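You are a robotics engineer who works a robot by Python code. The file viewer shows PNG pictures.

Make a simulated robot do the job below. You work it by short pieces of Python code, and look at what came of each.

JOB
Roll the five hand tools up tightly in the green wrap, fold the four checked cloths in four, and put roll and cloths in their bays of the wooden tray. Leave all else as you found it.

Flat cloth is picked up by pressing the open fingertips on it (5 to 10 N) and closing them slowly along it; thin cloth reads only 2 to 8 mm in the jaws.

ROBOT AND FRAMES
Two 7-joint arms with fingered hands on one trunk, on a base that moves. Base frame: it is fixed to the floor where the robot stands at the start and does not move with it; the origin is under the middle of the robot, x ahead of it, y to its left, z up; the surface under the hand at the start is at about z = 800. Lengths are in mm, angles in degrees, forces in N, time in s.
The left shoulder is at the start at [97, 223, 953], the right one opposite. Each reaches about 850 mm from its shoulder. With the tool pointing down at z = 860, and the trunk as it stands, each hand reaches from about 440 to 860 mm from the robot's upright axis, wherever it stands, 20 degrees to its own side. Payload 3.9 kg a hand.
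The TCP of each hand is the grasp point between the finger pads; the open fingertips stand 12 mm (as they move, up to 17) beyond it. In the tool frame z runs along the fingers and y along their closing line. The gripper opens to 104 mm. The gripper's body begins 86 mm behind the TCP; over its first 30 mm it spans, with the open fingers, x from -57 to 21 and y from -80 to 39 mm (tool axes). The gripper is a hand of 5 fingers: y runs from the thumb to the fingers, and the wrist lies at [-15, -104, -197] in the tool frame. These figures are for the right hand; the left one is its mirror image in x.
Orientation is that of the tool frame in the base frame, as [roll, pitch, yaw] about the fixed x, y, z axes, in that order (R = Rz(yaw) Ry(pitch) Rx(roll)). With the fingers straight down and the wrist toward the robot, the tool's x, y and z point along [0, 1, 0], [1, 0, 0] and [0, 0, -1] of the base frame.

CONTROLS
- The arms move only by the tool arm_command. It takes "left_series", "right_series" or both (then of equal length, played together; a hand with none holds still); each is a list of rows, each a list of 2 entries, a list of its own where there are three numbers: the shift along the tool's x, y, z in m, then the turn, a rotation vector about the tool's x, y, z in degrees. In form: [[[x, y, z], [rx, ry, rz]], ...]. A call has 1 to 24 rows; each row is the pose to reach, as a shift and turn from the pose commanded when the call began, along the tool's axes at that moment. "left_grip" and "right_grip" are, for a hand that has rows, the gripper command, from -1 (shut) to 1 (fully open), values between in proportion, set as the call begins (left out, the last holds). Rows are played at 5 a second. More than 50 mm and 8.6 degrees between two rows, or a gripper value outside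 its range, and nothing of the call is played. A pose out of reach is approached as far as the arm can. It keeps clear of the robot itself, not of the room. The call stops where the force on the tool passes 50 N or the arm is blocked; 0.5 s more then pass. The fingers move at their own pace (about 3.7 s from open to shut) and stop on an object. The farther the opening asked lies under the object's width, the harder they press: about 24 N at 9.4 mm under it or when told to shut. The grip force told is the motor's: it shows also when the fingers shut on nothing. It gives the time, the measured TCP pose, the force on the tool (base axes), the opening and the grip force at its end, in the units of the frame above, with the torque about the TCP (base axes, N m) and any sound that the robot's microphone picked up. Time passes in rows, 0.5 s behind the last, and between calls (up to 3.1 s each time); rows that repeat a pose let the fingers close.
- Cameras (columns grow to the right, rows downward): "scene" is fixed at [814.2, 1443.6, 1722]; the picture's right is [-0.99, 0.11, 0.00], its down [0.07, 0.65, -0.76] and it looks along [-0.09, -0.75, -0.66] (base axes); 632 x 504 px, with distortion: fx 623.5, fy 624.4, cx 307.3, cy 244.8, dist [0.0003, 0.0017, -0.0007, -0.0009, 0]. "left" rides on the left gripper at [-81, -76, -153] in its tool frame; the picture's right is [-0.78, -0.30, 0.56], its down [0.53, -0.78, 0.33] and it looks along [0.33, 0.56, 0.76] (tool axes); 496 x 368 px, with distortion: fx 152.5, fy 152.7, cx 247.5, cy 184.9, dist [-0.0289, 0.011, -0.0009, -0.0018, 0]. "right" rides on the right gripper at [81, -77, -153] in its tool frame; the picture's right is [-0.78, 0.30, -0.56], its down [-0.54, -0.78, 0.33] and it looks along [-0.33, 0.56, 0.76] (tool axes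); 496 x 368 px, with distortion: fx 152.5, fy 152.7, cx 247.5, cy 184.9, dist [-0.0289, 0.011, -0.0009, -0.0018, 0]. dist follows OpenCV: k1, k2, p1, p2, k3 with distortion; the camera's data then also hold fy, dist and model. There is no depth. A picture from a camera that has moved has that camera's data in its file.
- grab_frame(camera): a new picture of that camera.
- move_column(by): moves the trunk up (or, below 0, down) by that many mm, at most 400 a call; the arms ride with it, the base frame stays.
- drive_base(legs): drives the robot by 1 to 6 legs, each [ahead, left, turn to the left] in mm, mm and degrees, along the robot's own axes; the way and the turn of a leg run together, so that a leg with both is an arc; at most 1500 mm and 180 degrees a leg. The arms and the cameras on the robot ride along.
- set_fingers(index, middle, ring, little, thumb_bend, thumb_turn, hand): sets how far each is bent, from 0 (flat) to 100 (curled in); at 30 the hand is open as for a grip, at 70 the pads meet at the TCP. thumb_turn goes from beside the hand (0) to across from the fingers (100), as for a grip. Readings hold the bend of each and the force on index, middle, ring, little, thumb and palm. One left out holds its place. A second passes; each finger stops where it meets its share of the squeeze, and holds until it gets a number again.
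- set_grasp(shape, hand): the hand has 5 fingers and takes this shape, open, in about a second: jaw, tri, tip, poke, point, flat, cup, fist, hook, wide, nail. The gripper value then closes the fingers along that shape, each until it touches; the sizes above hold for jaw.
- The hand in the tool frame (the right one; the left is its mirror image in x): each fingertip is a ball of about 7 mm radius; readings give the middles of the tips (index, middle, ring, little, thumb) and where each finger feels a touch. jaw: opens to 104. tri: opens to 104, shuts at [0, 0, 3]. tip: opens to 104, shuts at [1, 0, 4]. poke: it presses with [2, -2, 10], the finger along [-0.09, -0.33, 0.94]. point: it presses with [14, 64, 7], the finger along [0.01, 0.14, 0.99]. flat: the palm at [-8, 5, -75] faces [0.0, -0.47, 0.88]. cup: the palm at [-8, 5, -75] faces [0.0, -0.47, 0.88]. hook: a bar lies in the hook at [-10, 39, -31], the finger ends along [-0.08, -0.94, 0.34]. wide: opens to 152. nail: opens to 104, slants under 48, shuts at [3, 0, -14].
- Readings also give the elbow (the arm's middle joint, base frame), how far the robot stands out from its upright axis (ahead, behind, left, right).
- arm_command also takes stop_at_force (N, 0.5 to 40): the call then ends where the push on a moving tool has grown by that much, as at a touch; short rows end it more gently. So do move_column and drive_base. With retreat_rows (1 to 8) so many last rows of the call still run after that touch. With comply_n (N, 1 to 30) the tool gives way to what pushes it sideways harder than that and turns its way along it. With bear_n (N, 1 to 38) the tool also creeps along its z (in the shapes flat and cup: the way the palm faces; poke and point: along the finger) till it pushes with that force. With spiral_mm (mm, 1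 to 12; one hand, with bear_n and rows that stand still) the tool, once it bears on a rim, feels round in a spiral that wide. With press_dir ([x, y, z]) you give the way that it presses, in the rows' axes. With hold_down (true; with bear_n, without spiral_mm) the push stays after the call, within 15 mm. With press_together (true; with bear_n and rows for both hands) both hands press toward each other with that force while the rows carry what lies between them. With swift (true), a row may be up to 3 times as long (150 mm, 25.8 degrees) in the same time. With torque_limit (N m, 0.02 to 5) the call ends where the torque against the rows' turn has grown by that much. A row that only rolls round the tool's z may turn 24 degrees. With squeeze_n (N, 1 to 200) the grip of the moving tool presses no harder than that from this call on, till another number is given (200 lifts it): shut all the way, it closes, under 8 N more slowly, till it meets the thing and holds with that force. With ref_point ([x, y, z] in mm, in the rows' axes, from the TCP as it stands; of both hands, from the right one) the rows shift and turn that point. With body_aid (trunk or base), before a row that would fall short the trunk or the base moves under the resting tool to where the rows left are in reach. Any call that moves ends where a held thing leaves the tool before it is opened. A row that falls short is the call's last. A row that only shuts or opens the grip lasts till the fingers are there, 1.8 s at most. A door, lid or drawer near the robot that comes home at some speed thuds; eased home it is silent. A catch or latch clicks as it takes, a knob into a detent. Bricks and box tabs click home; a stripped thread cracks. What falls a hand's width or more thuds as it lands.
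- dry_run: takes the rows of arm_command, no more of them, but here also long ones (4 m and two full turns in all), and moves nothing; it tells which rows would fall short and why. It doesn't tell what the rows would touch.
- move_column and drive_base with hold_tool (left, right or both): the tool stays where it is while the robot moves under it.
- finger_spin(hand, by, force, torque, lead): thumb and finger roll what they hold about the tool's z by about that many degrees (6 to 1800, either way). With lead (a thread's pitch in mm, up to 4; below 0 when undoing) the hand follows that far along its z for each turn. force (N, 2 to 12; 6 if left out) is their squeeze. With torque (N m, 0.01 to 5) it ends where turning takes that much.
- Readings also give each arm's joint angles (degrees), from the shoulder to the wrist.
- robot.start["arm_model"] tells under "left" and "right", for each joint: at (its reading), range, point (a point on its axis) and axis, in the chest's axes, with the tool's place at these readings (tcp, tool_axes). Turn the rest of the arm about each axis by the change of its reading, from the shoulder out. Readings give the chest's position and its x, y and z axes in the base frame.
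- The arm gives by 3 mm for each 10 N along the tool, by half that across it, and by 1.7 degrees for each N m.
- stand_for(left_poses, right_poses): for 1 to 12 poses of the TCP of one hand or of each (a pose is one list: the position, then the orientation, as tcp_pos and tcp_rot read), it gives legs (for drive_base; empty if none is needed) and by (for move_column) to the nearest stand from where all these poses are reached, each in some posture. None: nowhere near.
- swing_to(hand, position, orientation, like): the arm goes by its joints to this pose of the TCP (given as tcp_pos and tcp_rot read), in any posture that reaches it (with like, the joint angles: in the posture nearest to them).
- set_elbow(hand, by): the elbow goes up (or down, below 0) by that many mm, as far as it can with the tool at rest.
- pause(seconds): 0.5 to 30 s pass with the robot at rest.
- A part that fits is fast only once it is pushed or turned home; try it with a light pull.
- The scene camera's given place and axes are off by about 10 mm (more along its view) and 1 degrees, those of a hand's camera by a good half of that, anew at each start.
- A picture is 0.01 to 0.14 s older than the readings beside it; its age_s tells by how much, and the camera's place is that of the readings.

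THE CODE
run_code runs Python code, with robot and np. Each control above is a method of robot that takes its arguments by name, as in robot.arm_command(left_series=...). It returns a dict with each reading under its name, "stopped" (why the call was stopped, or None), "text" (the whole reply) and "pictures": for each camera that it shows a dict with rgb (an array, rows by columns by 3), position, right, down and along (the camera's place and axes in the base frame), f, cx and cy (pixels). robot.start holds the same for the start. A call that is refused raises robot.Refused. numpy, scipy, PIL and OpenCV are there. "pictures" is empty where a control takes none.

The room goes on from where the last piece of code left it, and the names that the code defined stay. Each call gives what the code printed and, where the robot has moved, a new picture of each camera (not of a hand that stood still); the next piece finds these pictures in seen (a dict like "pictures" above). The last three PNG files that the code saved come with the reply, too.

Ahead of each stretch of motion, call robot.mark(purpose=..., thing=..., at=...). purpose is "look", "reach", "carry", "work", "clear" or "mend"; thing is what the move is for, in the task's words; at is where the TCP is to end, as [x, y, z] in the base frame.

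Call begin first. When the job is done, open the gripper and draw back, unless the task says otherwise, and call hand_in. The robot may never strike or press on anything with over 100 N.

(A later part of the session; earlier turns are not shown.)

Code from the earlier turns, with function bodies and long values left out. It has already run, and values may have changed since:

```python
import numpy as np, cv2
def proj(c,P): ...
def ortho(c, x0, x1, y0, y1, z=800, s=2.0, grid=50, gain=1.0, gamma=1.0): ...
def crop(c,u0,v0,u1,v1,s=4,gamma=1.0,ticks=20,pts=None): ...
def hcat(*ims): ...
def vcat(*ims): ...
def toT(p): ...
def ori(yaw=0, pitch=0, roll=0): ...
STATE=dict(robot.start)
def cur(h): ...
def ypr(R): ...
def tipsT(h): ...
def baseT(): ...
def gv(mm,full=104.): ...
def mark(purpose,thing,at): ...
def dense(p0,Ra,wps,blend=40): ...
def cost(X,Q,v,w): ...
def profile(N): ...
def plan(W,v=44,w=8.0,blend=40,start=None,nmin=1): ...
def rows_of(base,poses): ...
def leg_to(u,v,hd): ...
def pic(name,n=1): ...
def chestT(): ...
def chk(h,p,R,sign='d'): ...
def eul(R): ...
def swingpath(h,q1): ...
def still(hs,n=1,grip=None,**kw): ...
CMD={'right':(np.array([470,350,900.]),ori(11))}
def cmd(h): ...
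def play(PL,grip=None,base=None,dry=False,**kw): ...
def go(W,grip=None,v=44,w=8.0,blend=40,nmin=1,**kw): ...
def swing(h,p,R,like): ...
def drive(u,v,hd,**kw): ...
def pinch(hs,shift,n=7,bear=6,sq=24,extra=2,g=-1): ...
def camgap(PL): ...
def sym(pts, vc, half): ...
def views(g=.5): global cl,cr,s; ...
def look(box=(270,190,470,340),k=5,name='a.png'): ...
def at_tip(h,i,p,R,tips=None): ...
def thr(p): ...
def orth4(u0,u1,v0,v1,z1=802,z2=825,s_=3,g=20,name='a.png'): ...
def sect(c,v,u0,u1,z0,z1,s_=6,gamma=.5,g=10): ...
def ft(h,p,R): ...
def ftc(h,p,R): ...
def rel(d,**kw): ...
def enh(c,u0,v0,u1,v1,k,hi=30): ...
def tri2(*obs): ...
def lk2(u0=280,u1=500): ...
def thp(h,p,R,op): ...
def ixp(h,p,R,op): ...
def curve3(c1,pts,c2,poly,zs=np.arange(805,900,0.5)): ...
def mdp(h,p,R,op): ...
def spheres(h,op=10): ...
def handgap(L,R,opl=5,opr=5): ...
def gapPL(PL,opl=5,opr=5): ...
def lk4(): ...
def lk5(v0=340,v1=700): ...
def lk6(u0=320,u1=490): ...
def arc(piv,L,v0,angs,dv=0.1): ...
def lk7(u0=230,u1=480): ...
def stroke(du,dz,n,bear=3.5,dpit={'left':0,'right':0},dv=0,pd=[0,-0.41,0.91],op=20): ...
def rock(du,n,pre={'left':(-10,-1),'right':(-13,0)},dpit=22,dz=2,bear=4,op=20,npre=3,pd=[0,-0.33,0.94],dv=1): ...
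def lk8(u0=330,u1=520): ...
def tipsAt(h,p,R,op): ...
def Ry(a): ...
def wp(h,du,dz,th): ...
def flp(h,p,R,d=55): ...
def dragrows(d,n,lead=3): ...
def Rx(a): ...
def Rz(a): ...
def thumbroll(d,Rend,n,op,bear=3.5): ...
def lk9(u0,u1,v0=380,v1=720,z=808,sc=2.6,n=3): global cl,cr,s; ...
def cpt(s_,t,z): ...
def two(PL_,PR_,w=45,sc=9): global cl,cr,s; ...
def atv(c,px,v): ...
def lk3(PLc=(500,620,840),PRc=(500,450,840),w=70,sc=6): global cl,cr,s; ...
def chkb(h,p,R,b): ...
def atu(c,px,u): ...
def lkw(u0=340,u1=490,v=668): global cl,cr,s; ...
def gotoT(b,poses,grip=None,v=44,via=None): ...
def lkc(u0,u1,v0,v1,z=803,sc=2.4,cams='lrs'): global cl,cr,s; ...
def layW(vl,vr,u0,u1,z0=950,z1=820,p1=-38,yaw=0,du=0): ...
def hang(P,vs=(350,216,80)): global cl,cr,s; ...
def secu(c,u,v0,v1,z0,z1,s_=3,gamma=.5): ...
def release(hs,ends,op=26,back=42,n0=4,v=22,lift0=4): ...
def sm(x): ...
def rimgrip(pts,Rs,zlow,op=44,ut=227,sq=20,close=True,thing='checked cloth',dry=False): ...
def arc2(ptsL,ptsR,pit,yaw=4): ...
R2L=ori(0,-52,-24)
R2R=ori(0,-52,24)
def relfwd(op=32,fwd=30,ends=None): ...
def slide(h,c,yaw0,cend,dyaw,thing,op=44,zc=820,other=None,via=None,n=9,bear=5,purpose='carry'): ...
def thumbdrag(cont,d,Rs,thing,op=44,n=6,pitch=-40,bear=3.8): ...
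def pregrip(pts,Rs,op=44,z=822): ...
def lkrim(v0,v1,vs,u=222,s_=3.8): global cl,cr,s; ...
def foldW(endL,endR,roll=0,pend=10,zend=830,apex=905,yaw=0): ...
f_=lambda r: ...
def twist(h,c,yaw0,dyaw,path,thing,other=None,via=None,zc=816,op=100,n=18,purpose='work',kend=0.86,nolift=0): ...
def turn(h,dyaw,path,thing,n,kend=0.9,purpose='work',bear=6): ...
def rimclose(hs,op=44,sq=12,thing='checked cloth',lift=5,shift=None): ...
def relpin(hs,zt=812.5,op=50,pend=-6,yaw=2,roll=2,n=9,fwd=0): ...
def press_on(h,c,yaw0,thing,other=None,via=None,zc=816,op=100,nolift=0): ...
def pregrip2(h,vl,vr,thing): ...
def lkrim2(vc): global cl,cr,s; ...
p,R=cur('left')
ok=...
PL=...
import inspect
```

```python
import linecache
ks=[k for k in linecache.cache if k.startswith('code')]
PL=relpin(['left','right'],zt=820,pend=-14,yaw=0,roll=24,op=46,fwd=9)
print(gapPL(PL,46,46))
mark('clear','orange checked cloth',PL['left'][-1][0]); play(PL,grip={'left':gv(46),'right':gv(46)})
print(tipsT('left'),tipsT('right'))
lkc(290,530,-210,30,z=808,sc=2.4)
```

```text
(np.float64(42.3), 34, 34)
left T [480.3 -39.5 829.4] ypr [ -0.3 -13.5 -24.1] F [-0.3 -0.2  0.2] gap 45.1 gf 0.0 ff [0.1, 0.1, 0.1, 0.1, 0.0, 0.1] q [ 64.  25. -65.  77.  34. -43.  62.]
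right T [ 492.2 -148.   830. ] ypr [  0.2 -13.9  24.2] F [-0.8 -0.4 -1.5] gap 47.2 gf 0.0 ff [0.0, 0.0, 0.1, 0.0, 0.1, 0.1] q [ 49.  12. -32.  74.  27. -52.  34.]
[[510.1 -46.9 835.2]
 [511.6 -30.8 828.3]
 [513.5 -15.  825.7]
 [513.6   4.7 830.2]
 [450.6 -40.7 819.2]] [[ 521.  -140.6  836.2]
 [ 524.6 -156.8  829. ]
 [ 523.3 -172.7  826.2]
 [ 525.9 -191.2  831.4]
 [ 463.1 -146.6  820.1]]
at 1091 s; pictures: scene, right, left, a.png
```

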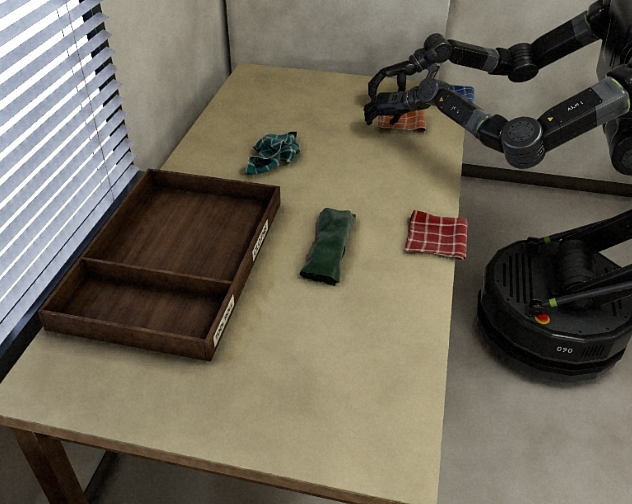

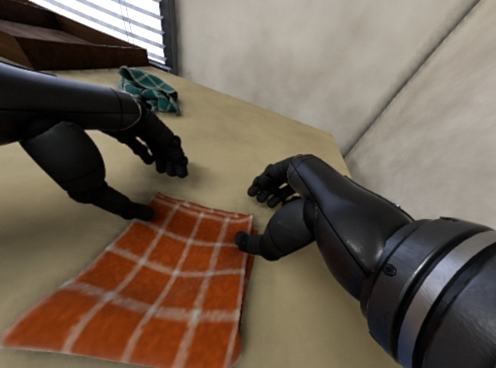

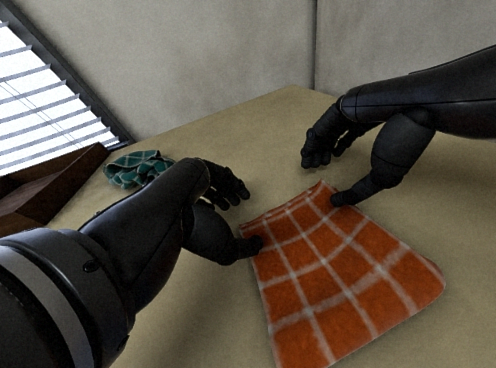

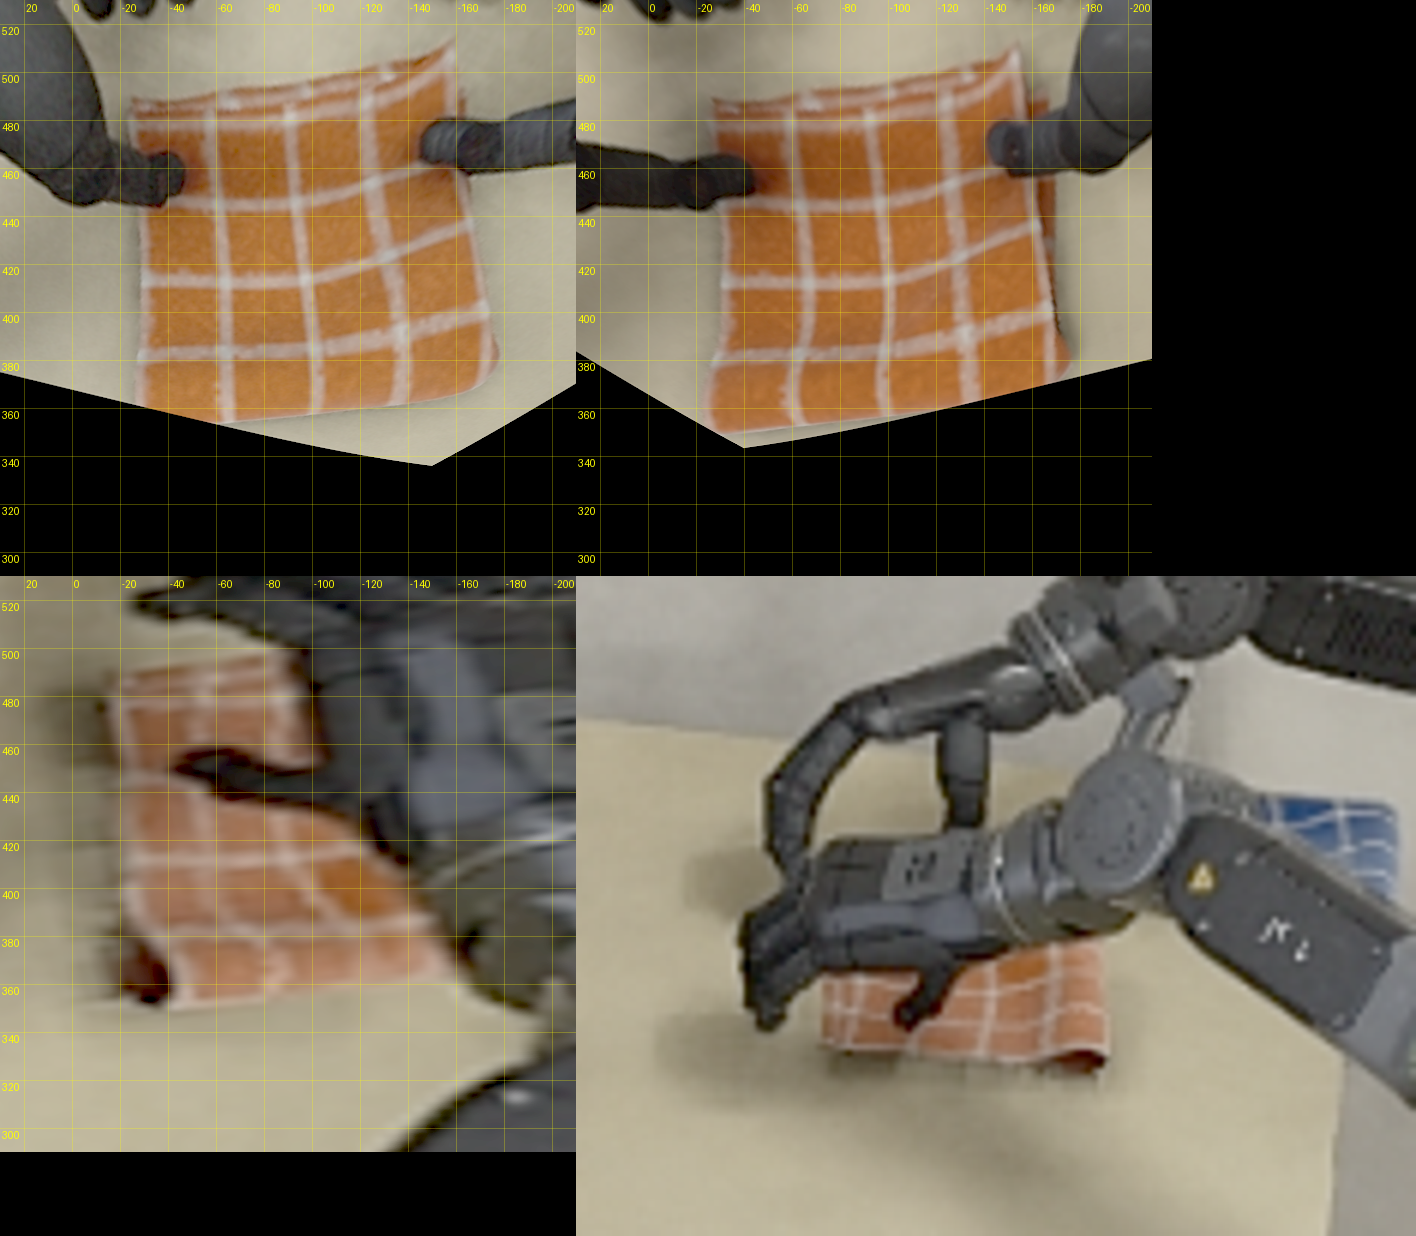

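```python
pl,Rl=cmd('left'); pr,Rr=cmd('right')
ok=slide('right',(439,-92),0,(297,-93),-3,'folded orange checked cloth',op=46,other={'left':[(pl+[0,10,45],Rl),(np.array([490,70,900.]),ori(-2,-28,-8)),(np.array([500,120,920.]),ori(-4,-38,0))]},via=[(pr+[-4,0,42],Rr)],n=7)
lkc(190,430,-210,30,z=808,sc=2.4)
```

```text
(np.float64(7.0), 34, 34)
dry 7 every row is in reach
left fingertips at the last pose, as now bent (base frame): [[535.0, -56.0, 931.0], [541.0, -41.0, 931.0], [546.0, -25.0, 935.0], [546.0, -8.0, 945.0], [492.0, -32.0, 895.0]]
right fingertips at the last pose, as now bent (base frame): [[420.0, -228.0, 826.0], [416.0, -244.0, 826.0], [410.0, -259.0, 830.0], [407.0, -274.0, 842.0], [361.0, -215.0, 828.0]]
right T [440.5 -92.  830. ] ypr [-0.  -0.8  0.1] F [-0.3 -0.6 -0.4] gap 47.2 gf 0.0 ff [0.0, 0.1, 0.1, 0.0, 0.0, 0.0] q [ 61.   3. -49.  71.  16. -81.  45.]
left T [500.8 119.2 916.3] ypr [ -4.7 -37.5   0.3] F [ 0.1 -0.2  0.7] gap 45.1 gf 0.1 ff [0.0, 0.1, 0.0, 0.0, 0.0, 0.0] q [ 62.  42. -61.  93.   6. -44.  64.]
right T [440.8 -92.2 815.5] ypr [-0.  -0.8  0.1] F [-0.4 -1.   0.5] gap 47.2 gf 0.1 ff [0.0, 0.1, 0.1, 0.1, 0.0, 0.1] q [ 60.   3. -49.  70.  15. -80.  45.]
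[[ 470.2  -85.9  812.1]
 [ 470.4 -102.2  811.8]
 [ 469.9 -119.4  815.9]
 [ 473.4 -134.5  827.5]
 [ 410.1  -91.8  812.1]]
right T [297.7 -92.9 814.6] ypr [-2.7 -1.1  0.3] F [ 1.4 -0.6  4.7] gap 47.2 gf 0.1 ff [0.0, 0.1, 0.0, 0.1, 0.0, 0.1] q [  45.    9.  -53.  105.    6. -100.   56.]
[[ 327.4  -87.9  811.4]
 [ 326.8 -104.2  811. ]
 [ 325.4 -121.4  815. ]
 [ 328.2 -136.7  826.6]
 [ 267.4  -91.1  811.3]]
at 1097 s; pictures: scene, right, left, a.png
```

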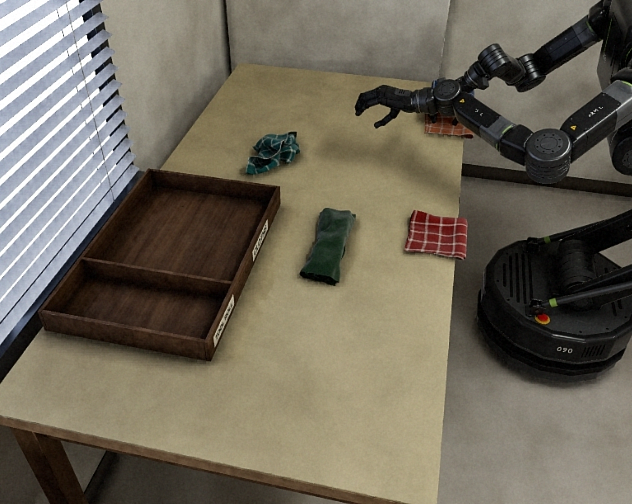

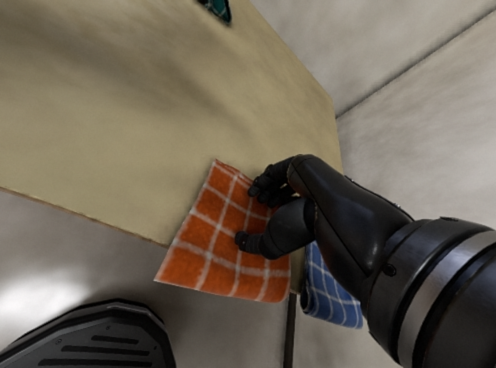

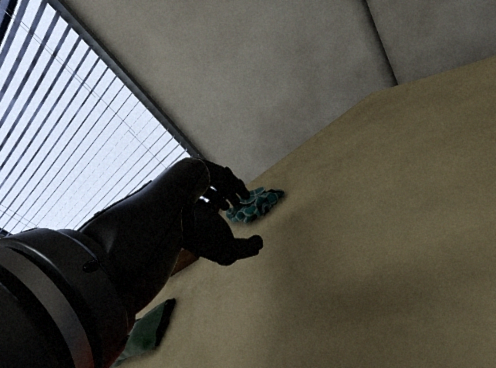

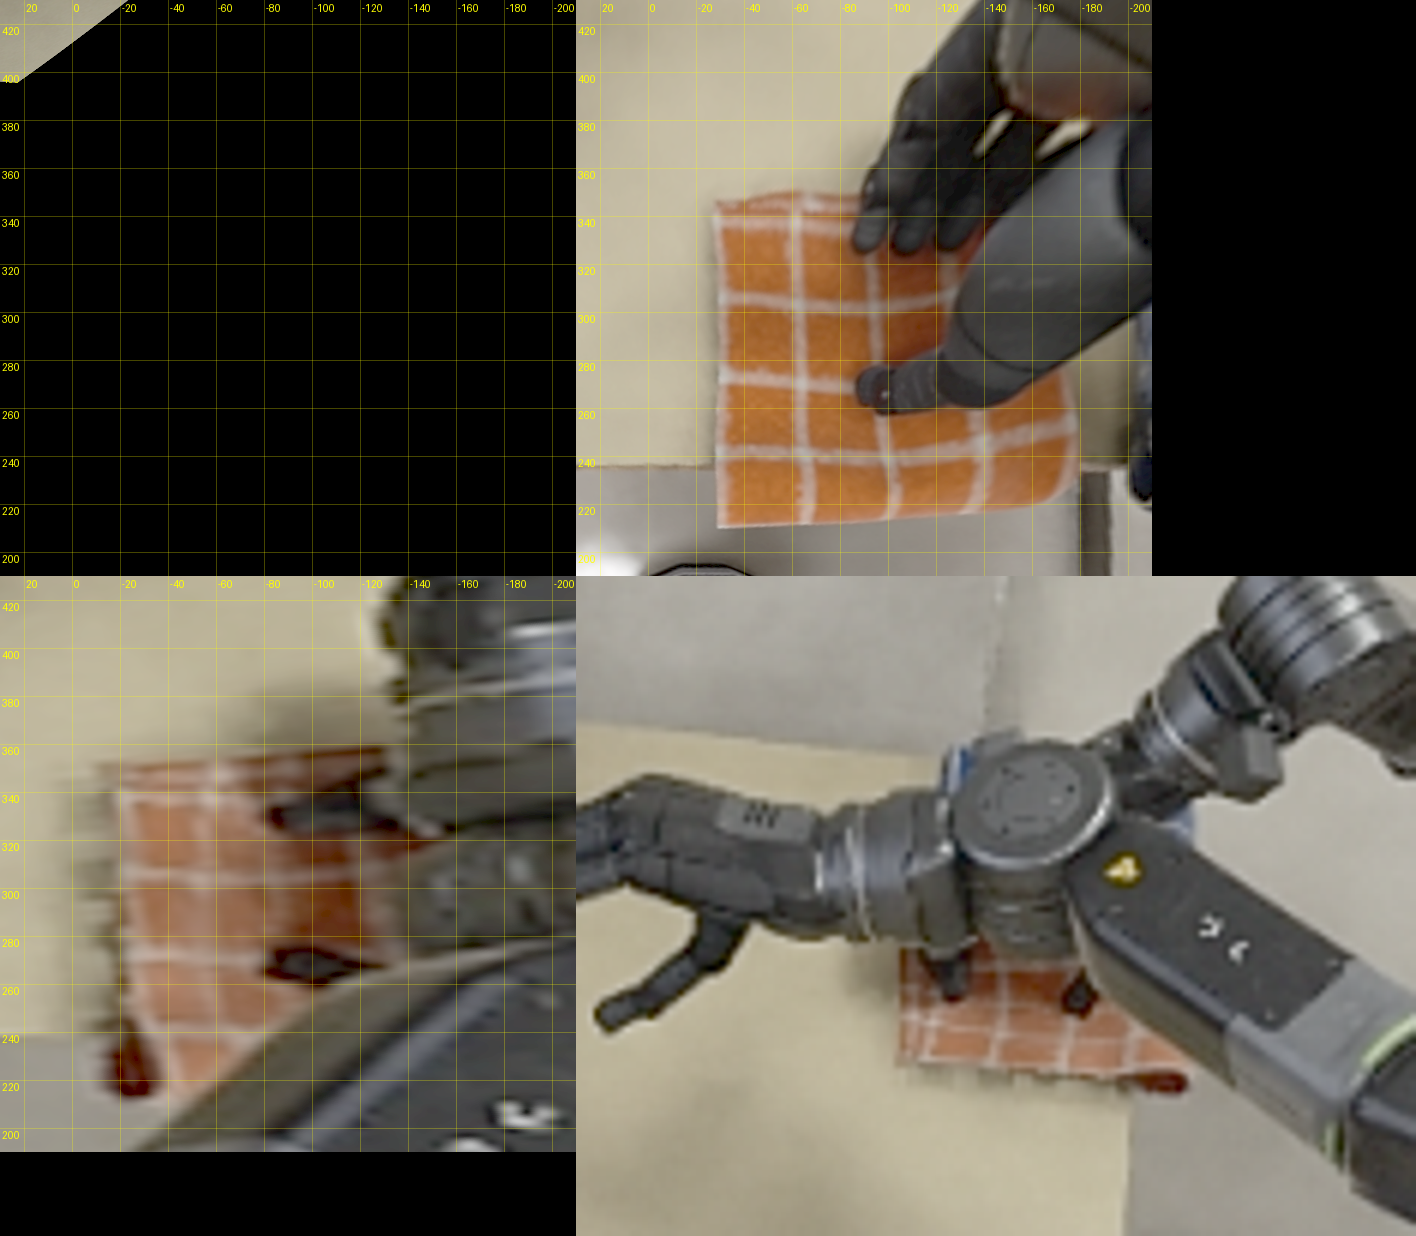

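```python
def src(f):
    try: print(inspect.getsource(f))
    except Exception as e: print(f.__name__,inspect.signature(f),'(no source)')
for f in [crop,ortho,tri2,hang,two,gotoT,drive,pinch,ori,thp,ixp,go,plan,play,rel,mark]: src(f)
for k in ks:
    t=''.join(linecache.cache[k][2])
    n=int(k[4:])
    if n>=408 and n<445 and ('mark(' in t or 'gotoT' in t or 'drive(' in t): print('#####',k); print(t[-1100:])
s=pic('scene',16)
c=proj(s,np.array([[755,180,815.]]))[0]; print(c)
crop(s,int(c[0])-45,int(c[1])-35,int(c[0])+45,int(c[1])+35,s=13,gamma=.45).save('a.png')
```

```text
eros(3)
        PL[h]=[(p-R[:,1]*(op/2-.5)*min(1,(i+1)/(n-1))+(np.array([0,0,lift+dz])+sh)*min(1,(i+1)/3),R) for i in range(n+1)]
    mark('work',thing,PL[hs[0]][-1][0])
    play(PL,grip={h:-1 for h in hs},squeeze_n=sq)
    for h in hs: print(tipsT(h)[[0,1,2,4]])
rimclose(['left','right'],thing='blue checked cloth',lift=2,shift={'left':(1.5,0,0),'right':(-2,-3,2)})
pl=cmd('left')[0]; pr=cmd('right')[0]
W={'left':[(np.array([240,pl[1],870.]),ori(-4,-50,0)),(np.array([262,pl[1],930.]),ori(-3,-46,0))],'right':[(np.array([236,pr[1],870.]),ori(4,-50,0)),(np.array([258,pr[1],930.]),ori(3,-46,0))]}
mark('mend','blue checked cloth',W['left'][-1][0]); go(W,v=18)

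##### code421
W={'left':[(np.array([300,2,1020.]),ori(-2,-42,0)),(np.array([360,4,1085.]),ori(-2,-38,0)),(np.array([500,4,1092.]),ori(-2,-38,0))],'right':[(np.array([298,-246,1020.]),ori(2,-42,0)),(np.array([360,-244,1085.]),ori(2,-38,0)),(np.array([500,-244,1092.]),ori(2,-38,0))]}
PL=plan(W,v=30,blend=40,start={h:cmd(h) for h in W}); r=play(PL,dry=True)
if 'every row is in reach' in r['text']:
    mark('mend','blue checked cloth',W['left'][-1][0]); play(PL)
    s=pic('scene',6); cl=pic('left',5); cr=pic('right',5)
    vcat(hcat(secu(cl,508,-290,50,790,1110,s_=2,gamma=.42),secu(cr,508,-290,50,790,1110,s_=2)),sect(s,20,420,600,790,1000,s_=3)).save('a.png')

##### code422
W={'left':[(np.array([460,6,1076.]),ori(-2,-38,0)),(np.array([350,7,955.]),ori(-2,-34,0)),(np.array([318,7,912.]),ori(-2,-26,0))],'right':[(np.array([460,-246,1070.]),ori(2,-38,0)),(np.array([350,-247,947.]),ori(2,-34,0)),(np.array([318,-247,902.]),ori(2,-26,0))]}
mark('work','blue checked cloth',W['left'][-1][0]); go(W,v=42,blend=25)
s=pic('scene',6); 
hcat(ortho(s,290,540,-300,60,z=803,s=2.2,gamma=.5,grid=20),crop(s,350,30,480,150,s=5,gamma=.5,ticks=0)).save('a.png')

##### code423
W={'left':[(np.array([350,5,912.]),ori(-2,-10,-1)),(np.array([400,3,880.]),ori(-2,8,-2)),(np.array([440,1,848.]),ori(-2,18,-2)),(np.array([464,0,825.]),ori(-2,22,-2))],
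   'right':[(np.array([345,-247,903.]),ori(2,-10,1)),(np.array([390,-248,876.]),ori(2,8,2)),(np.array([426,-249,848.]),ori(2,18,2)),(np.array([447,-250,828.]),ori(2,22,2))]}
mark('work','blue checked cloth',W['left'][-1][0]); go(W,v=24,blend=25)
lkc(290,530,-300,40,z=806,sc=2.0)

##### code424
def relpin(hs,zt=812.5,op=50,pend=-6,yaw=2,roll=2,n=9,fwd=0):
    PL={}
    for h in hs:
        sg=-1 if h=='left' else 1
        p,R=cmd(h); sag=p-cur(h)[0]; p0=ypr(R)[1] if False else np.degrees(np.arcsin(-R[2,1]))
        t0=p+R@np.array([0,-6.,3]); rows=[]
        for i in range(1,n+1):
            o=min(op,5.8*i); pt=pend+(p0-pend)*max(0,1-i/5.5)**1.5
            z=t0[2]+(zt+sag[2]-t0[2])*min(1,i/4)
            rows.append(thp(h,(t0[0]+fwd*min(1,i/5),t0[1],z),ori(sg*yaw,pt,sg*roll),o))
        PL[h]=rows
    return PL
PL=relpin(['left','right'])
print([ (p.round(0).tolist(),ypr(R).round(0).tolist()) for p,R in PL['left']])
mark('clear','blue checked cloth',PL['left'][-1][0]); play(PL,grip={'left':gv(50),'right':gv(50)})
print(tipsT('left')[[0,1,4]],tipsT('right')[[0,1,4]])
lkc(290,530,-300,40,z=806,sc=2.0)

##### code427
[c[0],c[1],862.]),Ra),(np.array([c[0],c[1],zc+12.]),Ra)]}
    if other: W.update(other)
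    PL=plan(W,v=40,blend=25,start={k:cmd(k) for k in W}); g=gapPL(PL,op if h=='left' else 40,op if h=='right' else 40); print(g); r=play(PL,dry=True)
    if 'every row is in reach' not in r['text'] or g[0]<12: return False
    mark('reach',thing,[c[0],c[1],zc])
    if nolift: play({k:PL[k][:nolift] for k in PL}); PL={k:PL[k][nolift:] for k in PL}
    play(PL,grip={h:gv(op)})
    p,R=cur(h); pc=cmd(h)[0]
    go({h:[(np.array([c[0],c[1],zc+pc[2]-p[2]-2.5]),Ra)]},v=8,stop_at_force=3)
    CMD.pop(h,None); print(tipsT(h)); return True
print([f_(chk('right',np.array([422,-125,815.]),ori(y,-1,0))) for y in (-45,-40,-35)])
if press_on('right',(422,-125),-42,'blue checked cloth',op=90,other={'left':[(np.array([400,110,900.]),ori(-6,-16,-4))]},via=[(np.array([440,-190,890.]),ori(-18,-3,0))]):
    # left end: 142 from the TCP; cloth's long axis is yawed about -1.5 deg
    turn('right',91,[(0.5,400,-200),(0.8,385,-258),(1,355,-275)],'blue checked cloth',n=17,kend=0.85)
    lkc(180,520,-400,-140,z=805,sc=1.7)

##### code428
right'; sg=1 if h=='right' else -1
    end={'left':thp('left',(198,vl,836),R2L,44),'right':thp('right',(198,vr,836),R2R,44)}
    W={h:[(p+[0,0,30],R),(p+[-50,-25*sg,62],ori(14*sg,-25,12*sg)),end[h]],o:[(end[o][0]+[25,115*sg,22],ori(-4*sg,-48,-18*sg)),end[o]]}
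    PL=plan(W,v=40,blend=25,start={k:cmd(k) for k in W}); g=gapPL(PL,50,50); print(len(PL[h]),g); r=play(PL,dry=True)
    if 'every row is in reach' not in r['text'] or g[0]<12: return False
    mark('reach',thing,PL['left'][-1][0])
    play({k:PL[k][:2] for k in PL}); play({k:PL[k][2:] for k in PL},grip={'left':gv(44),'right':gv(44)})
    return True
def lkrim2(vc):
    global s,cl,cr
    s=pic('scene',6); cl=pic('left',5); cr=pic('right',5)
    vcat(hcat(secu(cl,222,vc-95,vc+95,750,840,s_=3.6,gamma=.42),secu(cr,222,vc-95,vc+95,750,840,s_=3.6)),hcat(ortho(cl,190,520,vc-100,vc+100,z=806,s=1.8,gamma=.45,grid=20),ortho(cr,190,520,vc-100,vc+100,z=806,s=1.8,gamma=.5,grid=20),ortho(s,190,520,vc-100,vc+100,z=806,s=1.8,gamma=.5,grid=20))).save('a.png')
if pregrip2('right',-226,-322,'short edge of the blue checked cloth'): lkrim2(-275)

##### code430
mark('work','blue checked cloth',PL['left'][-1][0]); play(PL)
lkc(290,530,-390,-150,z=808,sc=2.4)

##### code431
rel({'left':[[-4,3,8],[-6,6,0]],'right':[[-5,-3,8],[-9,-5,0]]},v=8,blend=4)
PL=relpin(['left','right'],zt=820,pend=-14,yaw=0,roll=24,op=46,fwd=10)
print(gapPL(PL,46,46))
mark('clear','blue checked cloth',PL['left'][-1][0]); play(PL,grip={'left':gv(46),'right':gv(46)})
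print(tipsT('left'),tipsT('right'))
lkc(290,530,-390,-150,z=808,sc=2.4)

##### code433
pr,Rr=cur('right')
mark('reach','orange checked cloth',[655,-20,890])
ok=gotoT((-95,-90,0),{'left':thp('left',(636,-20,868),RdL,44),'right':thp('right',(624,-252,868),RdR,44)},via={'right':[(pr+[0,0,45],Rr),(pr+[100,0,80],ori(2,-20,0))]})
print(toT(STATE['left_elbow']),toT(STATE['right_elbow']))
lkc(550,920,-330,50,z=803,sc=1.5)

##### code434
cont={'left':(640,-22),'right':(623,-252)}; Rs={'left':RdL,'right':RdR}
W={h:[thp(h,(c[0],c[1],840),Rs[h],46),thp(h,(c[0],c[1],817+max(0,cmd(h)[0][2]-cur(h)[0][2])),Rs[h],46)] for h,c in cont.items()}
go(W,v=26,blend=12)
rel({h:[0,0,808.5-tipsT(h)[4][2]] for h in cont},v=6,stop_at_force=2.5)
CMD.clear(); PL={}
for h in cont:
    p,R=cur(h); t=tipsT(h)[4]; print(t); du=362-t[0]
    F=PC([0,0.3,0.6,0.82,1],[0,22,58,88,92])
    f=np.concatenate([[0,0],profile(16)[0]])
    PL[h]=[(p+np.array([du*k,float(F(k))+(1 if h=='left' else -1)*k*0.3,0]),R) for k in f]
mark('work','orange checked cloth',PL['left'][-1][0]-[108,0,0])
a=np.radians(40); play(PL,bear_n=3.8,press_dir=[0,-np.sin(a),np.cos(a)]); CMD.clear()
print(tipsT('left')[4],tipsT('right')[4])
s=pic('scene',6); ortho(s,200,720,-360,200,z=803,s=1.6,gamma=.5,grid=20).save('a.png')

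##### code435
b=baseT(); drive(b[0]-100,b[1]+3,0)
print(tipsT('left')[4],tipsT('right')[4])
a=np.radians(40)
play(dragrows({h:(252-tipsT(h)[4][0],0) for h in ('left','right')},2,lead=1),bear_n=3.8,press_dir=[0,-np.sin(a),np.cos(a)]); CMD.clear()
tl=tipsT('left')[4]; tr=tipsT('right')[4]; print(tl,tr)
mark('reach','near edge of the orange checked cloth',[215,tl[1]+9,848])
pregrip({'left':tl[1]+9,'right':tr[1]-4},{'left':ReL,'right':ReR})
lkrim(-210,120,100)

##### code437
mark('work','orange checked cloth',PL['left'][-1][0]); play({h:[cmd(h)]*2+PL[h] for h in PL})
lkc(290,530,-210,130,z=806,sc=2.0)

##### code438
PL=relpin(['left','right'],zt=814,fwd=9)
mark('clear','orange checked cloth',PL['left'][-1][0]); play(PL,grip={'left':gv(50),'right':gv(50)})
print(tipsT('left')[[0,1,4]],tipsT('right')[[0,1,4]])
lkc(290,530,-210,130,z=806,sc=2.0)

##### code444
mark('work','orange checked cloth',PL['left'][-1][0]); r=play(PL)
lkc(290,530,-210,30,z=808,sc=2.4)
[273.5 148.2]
at 1097 s; pictures: a.png
```

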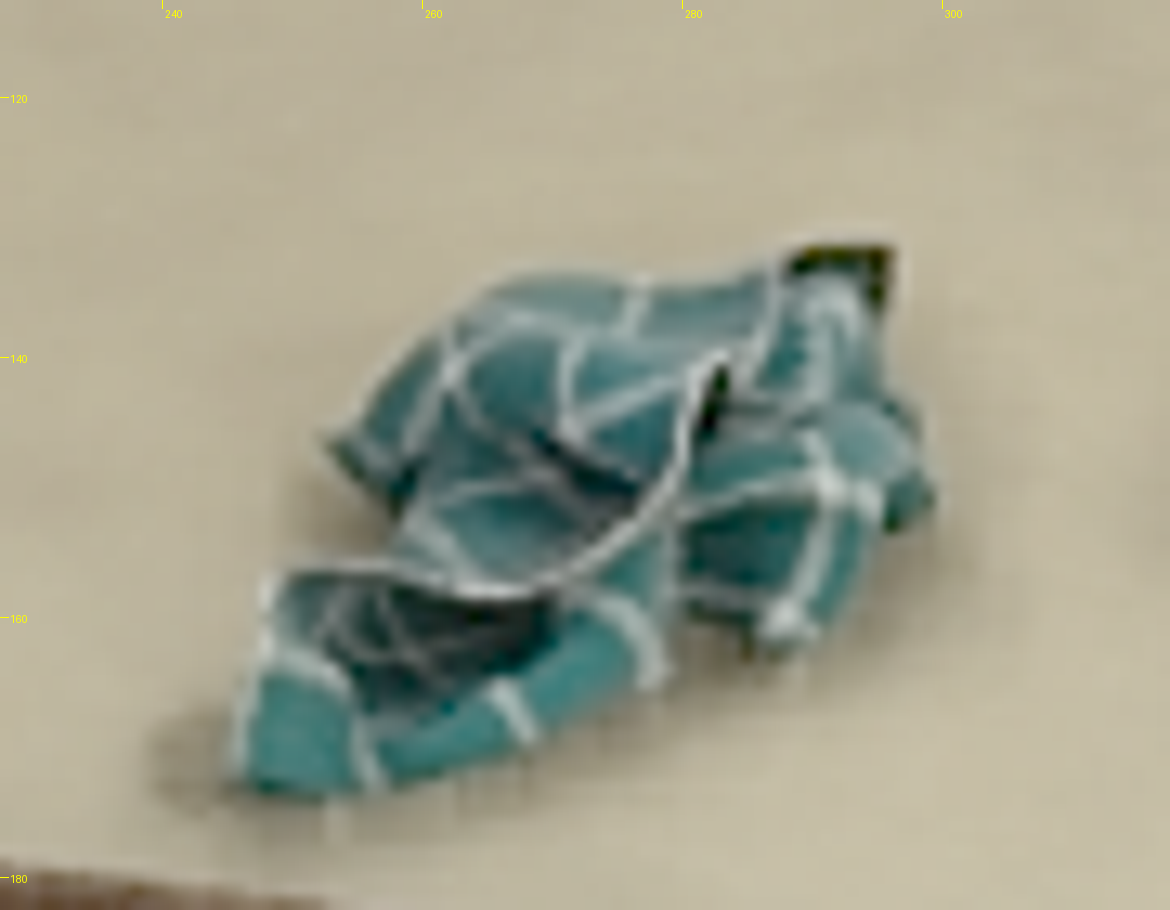

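```python
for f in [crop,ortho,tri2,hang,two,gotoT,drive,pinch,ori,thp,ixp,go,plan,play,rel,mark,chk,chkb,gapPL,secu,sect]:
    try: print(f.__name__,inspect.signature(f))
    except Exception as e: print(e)
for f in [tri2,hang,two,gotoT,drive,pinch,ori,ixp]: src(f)
cl=pic('left',8)
c=proj(cl,np.array([[755,180,815.]]))[0]; print(c)
vcat(hcat(ortho(s,640,880,20,340,z=820,s=2.4,gamma=.45,grid=20)),crop(cl,int(c[0])-45,int(c[1])-30,int(c[0])+45,int(c[1])+30,s=10,gamma=.35)).save('a.png')
```

```text
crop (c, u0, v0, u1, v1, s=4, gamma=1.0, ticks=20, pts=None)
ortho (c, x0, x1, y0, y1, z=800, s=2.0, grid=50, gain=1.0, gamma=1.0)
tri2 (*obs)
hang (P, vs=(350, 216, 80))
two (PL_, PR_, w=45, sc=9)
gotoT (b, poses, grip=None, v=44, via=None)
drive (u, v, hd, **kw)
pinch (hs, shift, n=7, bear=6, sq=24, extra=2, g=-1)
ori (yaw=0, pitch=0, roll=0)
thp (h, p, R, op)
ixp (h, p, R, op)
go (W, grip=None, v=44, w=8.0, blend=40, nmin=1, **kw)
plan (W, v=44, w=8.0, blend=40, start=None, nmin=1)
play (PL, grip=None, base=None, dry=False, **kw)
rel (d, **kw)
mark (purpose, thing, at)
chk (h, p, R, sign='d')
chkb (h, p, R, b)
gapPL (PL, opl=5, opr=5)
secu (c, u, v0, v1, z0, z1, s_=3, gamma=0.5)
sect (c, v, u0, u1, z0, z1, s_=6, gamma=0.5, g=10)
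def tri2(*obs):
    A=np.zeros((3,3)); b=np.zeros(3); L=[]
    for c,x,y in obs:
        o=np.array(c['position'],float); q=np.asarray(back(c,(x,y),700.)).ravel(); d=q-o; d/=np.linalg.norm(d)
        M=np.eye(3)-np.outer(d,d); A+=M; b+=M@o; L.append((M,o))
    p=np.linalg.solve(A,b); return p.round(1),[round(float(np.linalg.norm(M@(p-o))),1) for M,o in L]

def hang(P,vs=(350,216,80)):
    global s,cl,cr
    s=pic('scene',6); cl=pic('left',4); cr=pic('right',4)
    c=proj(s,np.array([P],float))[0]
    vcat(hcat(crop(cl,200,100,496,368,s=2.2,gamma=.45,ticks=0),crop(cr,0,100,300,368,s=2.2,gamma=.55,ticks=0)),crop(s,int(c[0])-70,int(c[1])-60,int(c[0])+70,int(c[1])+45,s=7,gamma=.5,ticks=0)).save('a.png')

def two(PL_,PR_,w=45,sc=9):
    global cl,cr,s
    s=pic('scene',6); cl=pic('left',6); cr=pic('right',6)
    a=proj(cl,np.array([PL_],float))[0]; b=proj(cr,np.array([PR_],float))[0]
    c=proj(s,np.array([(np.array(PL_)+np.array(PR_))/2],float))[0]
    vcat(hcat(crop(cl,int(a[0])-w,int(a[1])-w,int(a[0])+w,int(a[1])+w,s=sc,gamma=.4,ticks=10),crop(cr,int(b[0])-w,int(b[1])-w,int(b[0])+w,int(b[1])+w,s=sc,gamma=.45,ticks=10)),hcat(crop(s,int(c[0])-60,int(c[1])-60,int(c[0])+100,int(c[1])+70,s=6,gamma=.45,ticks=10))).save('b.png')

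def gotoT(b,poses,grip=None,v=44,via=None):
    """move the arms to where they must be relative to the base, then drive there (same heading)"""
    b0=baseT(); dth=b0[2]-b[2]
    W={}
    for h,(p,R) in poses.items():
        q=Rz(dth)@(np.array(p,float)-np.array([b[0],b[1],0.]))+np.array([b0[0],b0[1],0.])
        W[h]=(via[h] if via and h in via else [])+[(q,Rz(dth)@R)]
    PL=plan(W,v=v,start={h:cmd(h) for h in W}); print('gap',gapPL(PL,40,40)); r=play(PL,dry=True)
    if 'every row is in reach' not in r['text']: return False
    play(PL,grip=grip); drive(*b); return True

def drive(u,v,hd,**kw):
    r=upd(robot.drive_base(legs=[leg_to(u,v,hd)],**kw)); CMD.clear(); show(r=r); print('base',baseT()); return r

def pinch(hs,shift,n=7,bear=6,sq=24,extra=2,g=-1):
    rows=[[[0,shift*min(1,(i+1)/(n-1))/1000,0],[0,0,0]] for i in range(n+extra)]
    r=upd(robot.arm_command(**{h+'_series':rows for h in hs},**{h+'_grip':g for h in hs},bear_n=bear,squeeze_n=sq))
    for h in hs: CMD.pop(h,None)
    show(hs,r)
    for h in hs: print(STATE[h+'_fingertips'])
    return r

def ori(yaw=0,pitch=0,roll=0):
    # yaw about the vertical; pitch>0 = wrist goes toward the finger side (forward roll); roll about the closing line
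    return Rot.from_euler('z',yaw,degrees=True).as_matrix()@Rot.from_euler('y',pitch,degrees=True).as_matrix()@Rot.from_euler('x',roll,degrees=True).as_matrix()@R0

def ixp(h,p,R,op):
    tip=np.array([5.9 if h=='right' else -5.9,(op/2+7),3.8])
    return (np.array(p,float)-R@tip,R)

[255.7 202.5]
at 1097 s; pictures: a.png
```

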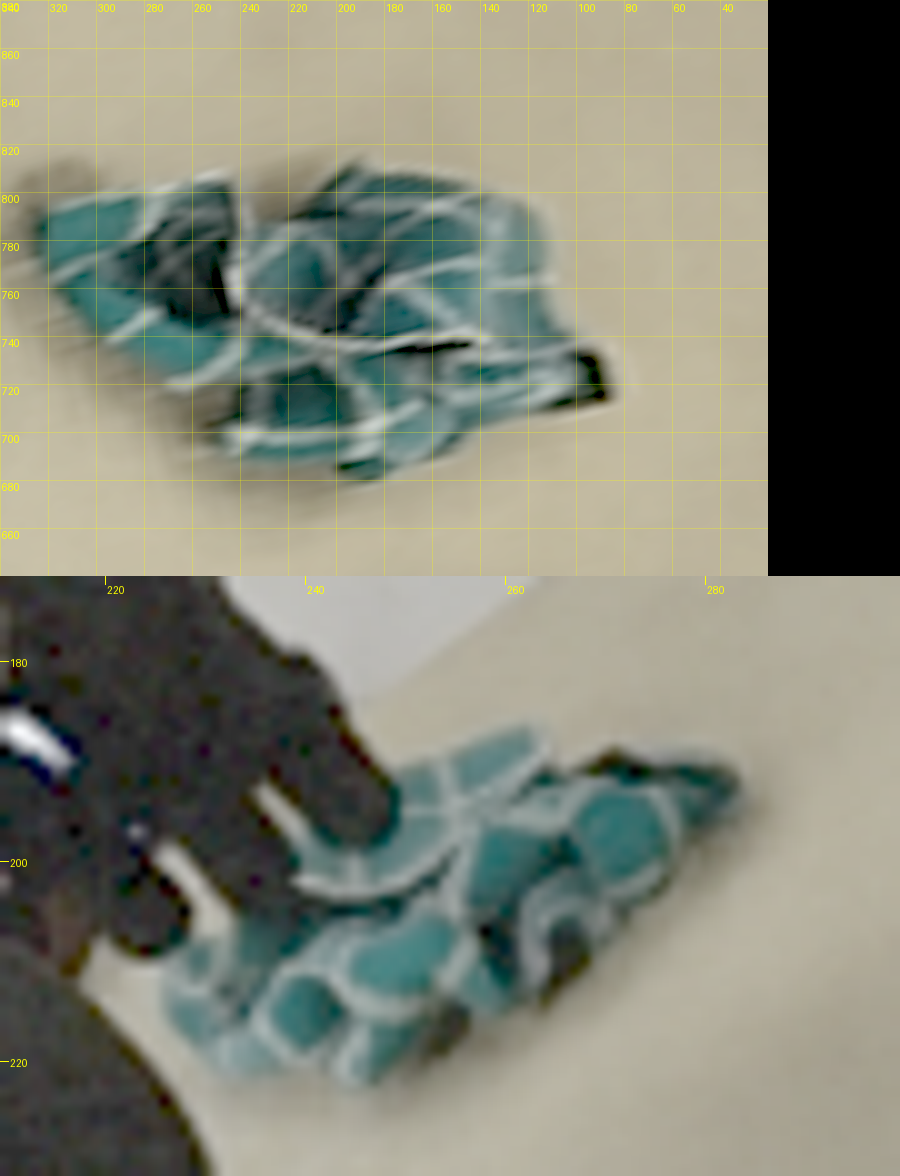

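```python
pr,Rr=cur('right'); b0=baseT(); b=(0,180,0); print(b0)
poses={'left':(np.array([670,325,925.]),ori(-8,-16,0)),'right':(np.array([670,40,925.]),ori(8,-16,0))}
W={}
for h,(p,R) in poses.items():
    dth=b0[2]-b[2]
    q=Rz(dth)@(p-np.array([b[0],b[1],0.]))+np.array([b0[0],b0[1],0.]); W[h]=[(q,Rz(dth)@R)]
W['right']=[(pr+[0,0,40],Rr),(pr+[70,-60,85],ori(2,-8,0))]+W['right']
PL=plan(W,v=44,start={h:cmd(h) for h in W}); print(gapPL(PL,46,46)); r=play(PL,dry=True)
if 'every row is in reach' in r['text']:
    mark('reach','teal checked cloth',poses['right'][0]); play(PL)
    el=[toT(STATE[h+'_elbow']) for h in ('left','right')]; print(el)
    if min(e[2] for e in el)>900:
        drive(*b)
        lkc(640,860,40,340,z=825,sc=2.2)
```

```text
[-190.6  -88.1   -0.2]
(np.float64(73.4), 34, 34)
dry 8 every row is in reach
left fingertips at the last pose, as now bent (base frame): [[497.0, -116.0, 925.0], [505.0, -100.0, 925.0], [512.0, -86.0, 930.0], [517.0, -71.0, 941.0], [447.0, -84.0, 910.0]]
right fingertips at the last pose, as now bent (base frame): [[413.0, -367.0, 925.0], [410.0, -384.0, 926.0], [406.0, -400.0, 929.0], [402.0, -414.0, 941.0], [354.0, -363.0, 910.0]]
left T [480.1  54.5 921.2] ypr [ -8.3 -15.8   0. ] F [-0.1 -0.3  0.2] gap 45.1 gf 0.0 ff [0.0, 0.0, 0.1, 0.0, 0.0, 0.0] q [ 76.  34. -68.  87.  37. -60.  47.]
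right T [ 478.  -231.7  920.4] ypr [  7.3 -15.5  -0.3] F [-0.5 -0.2 -1. ] gap 46.2 gf 0.1 ff [0.0, 0.0, 0.1, 0.0, 0.1, 0.1] q [ 62.  25. -43.  87.  27. -70.  32.]
[array([ 114.9,  303.3, 1037. ]), array([ 105.2, -436.9,  967. ])]
left T [677.  323.  920.3] ypr [ -8.3 -15.7  -0.1] F [-0.1 -0.1  0.3] gap 45.1 gf 0.1 ff [0.0, 0.0, 0.0, 0.0, 0.1, 0.1] q [ 76.  34. -68.  87.  37. -60.  47.]
right T [674.2  36.9 920. ] ypr [  7.8 -15.6  -0.2] F [-0.4 -0.4 -1. ] gap 46.2 gf 0.1 ff [0.1, 0.1, 0.0, 0.0, 0.0, 0.0] q [ 62.  25. -43.  87.  27. -70.  32.]
base [  6.1 177.   -0.4]
at 1102 s; pictures: scene, right, left, a.png
```

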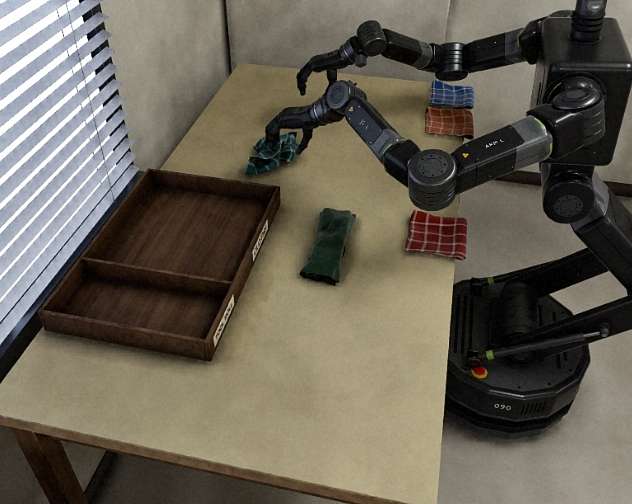

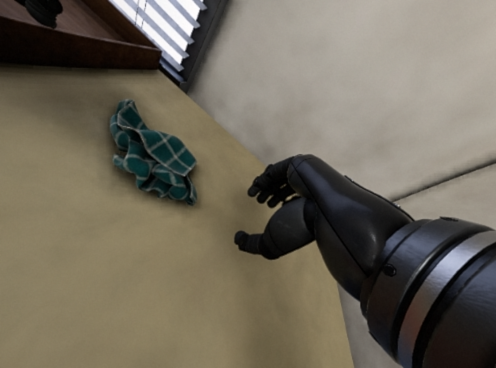

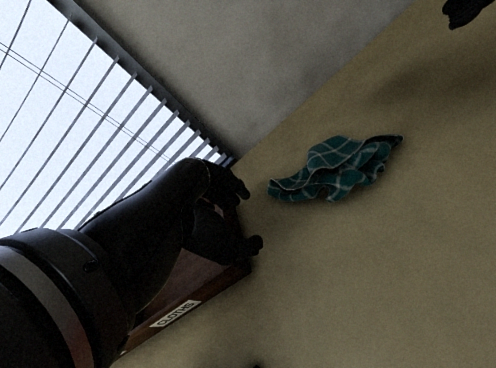

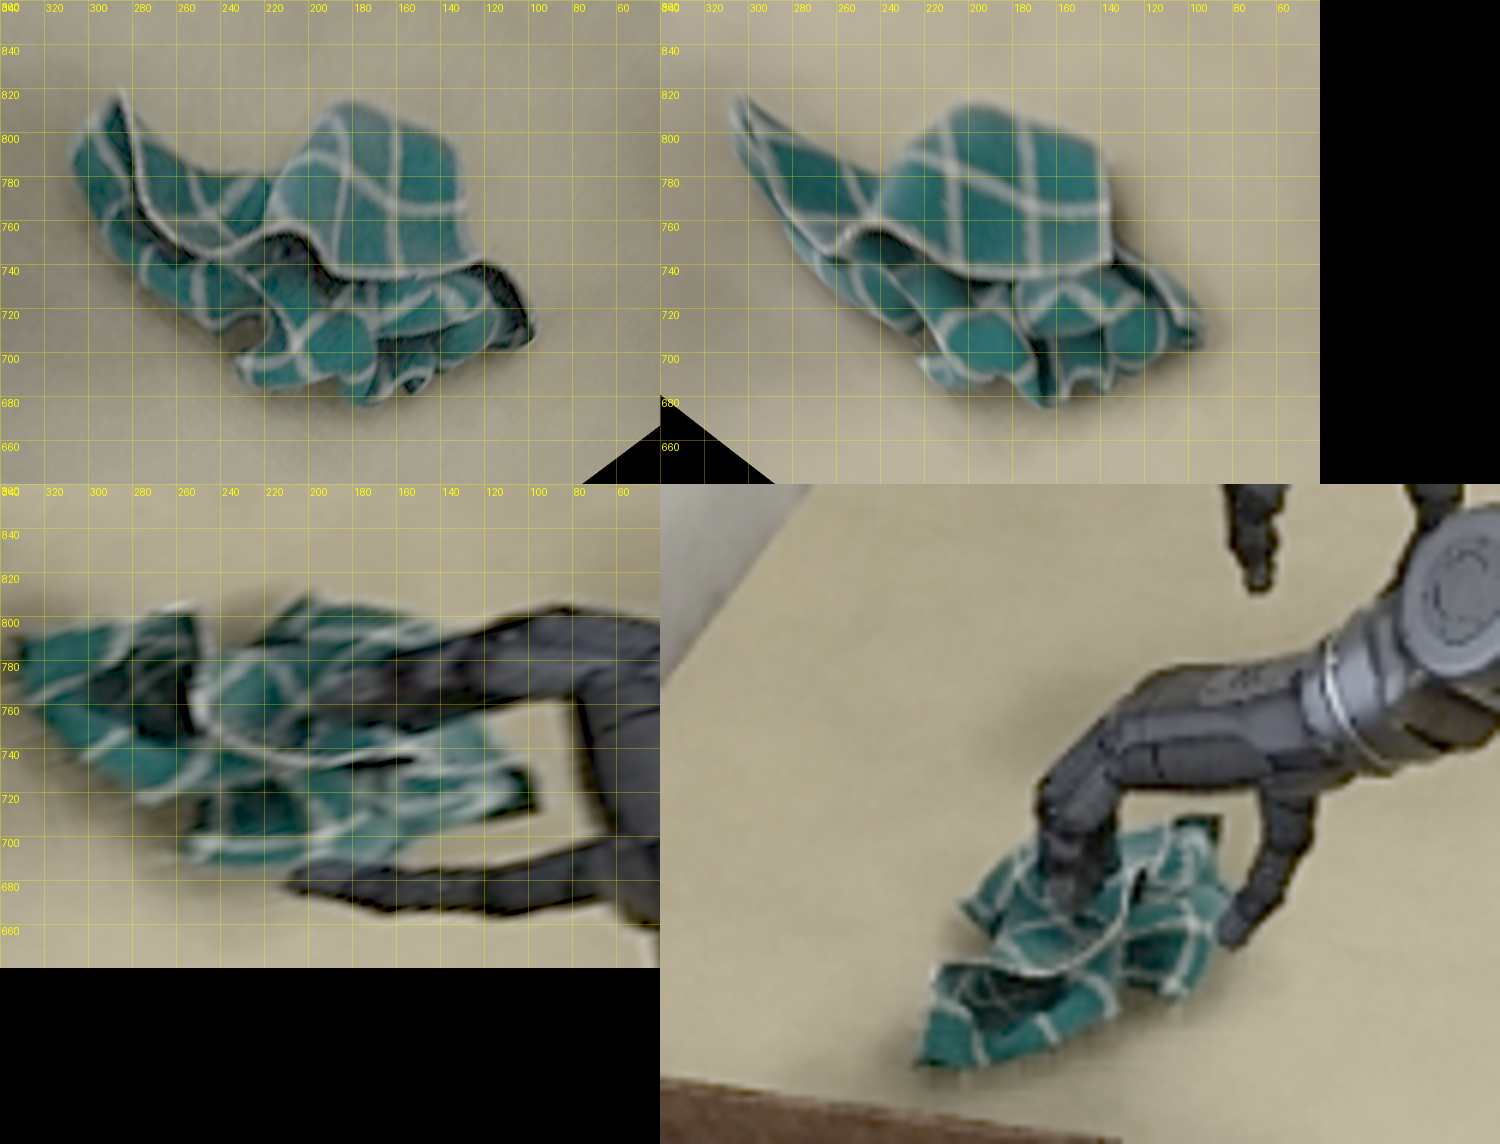

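```python
cl=pic('left',16); cr=pic('right',16); s=pic('scene',16)
vcat(crop(cl,260,122,410,212,s=10,gamma=.36,ticks=10)).save('a.png')
crop(cr,100,92,210,212,s=10,gamma=.45,ticks=10).save('b.png')
```

```text
at 1102 s; pictures: a.png, b.png
```

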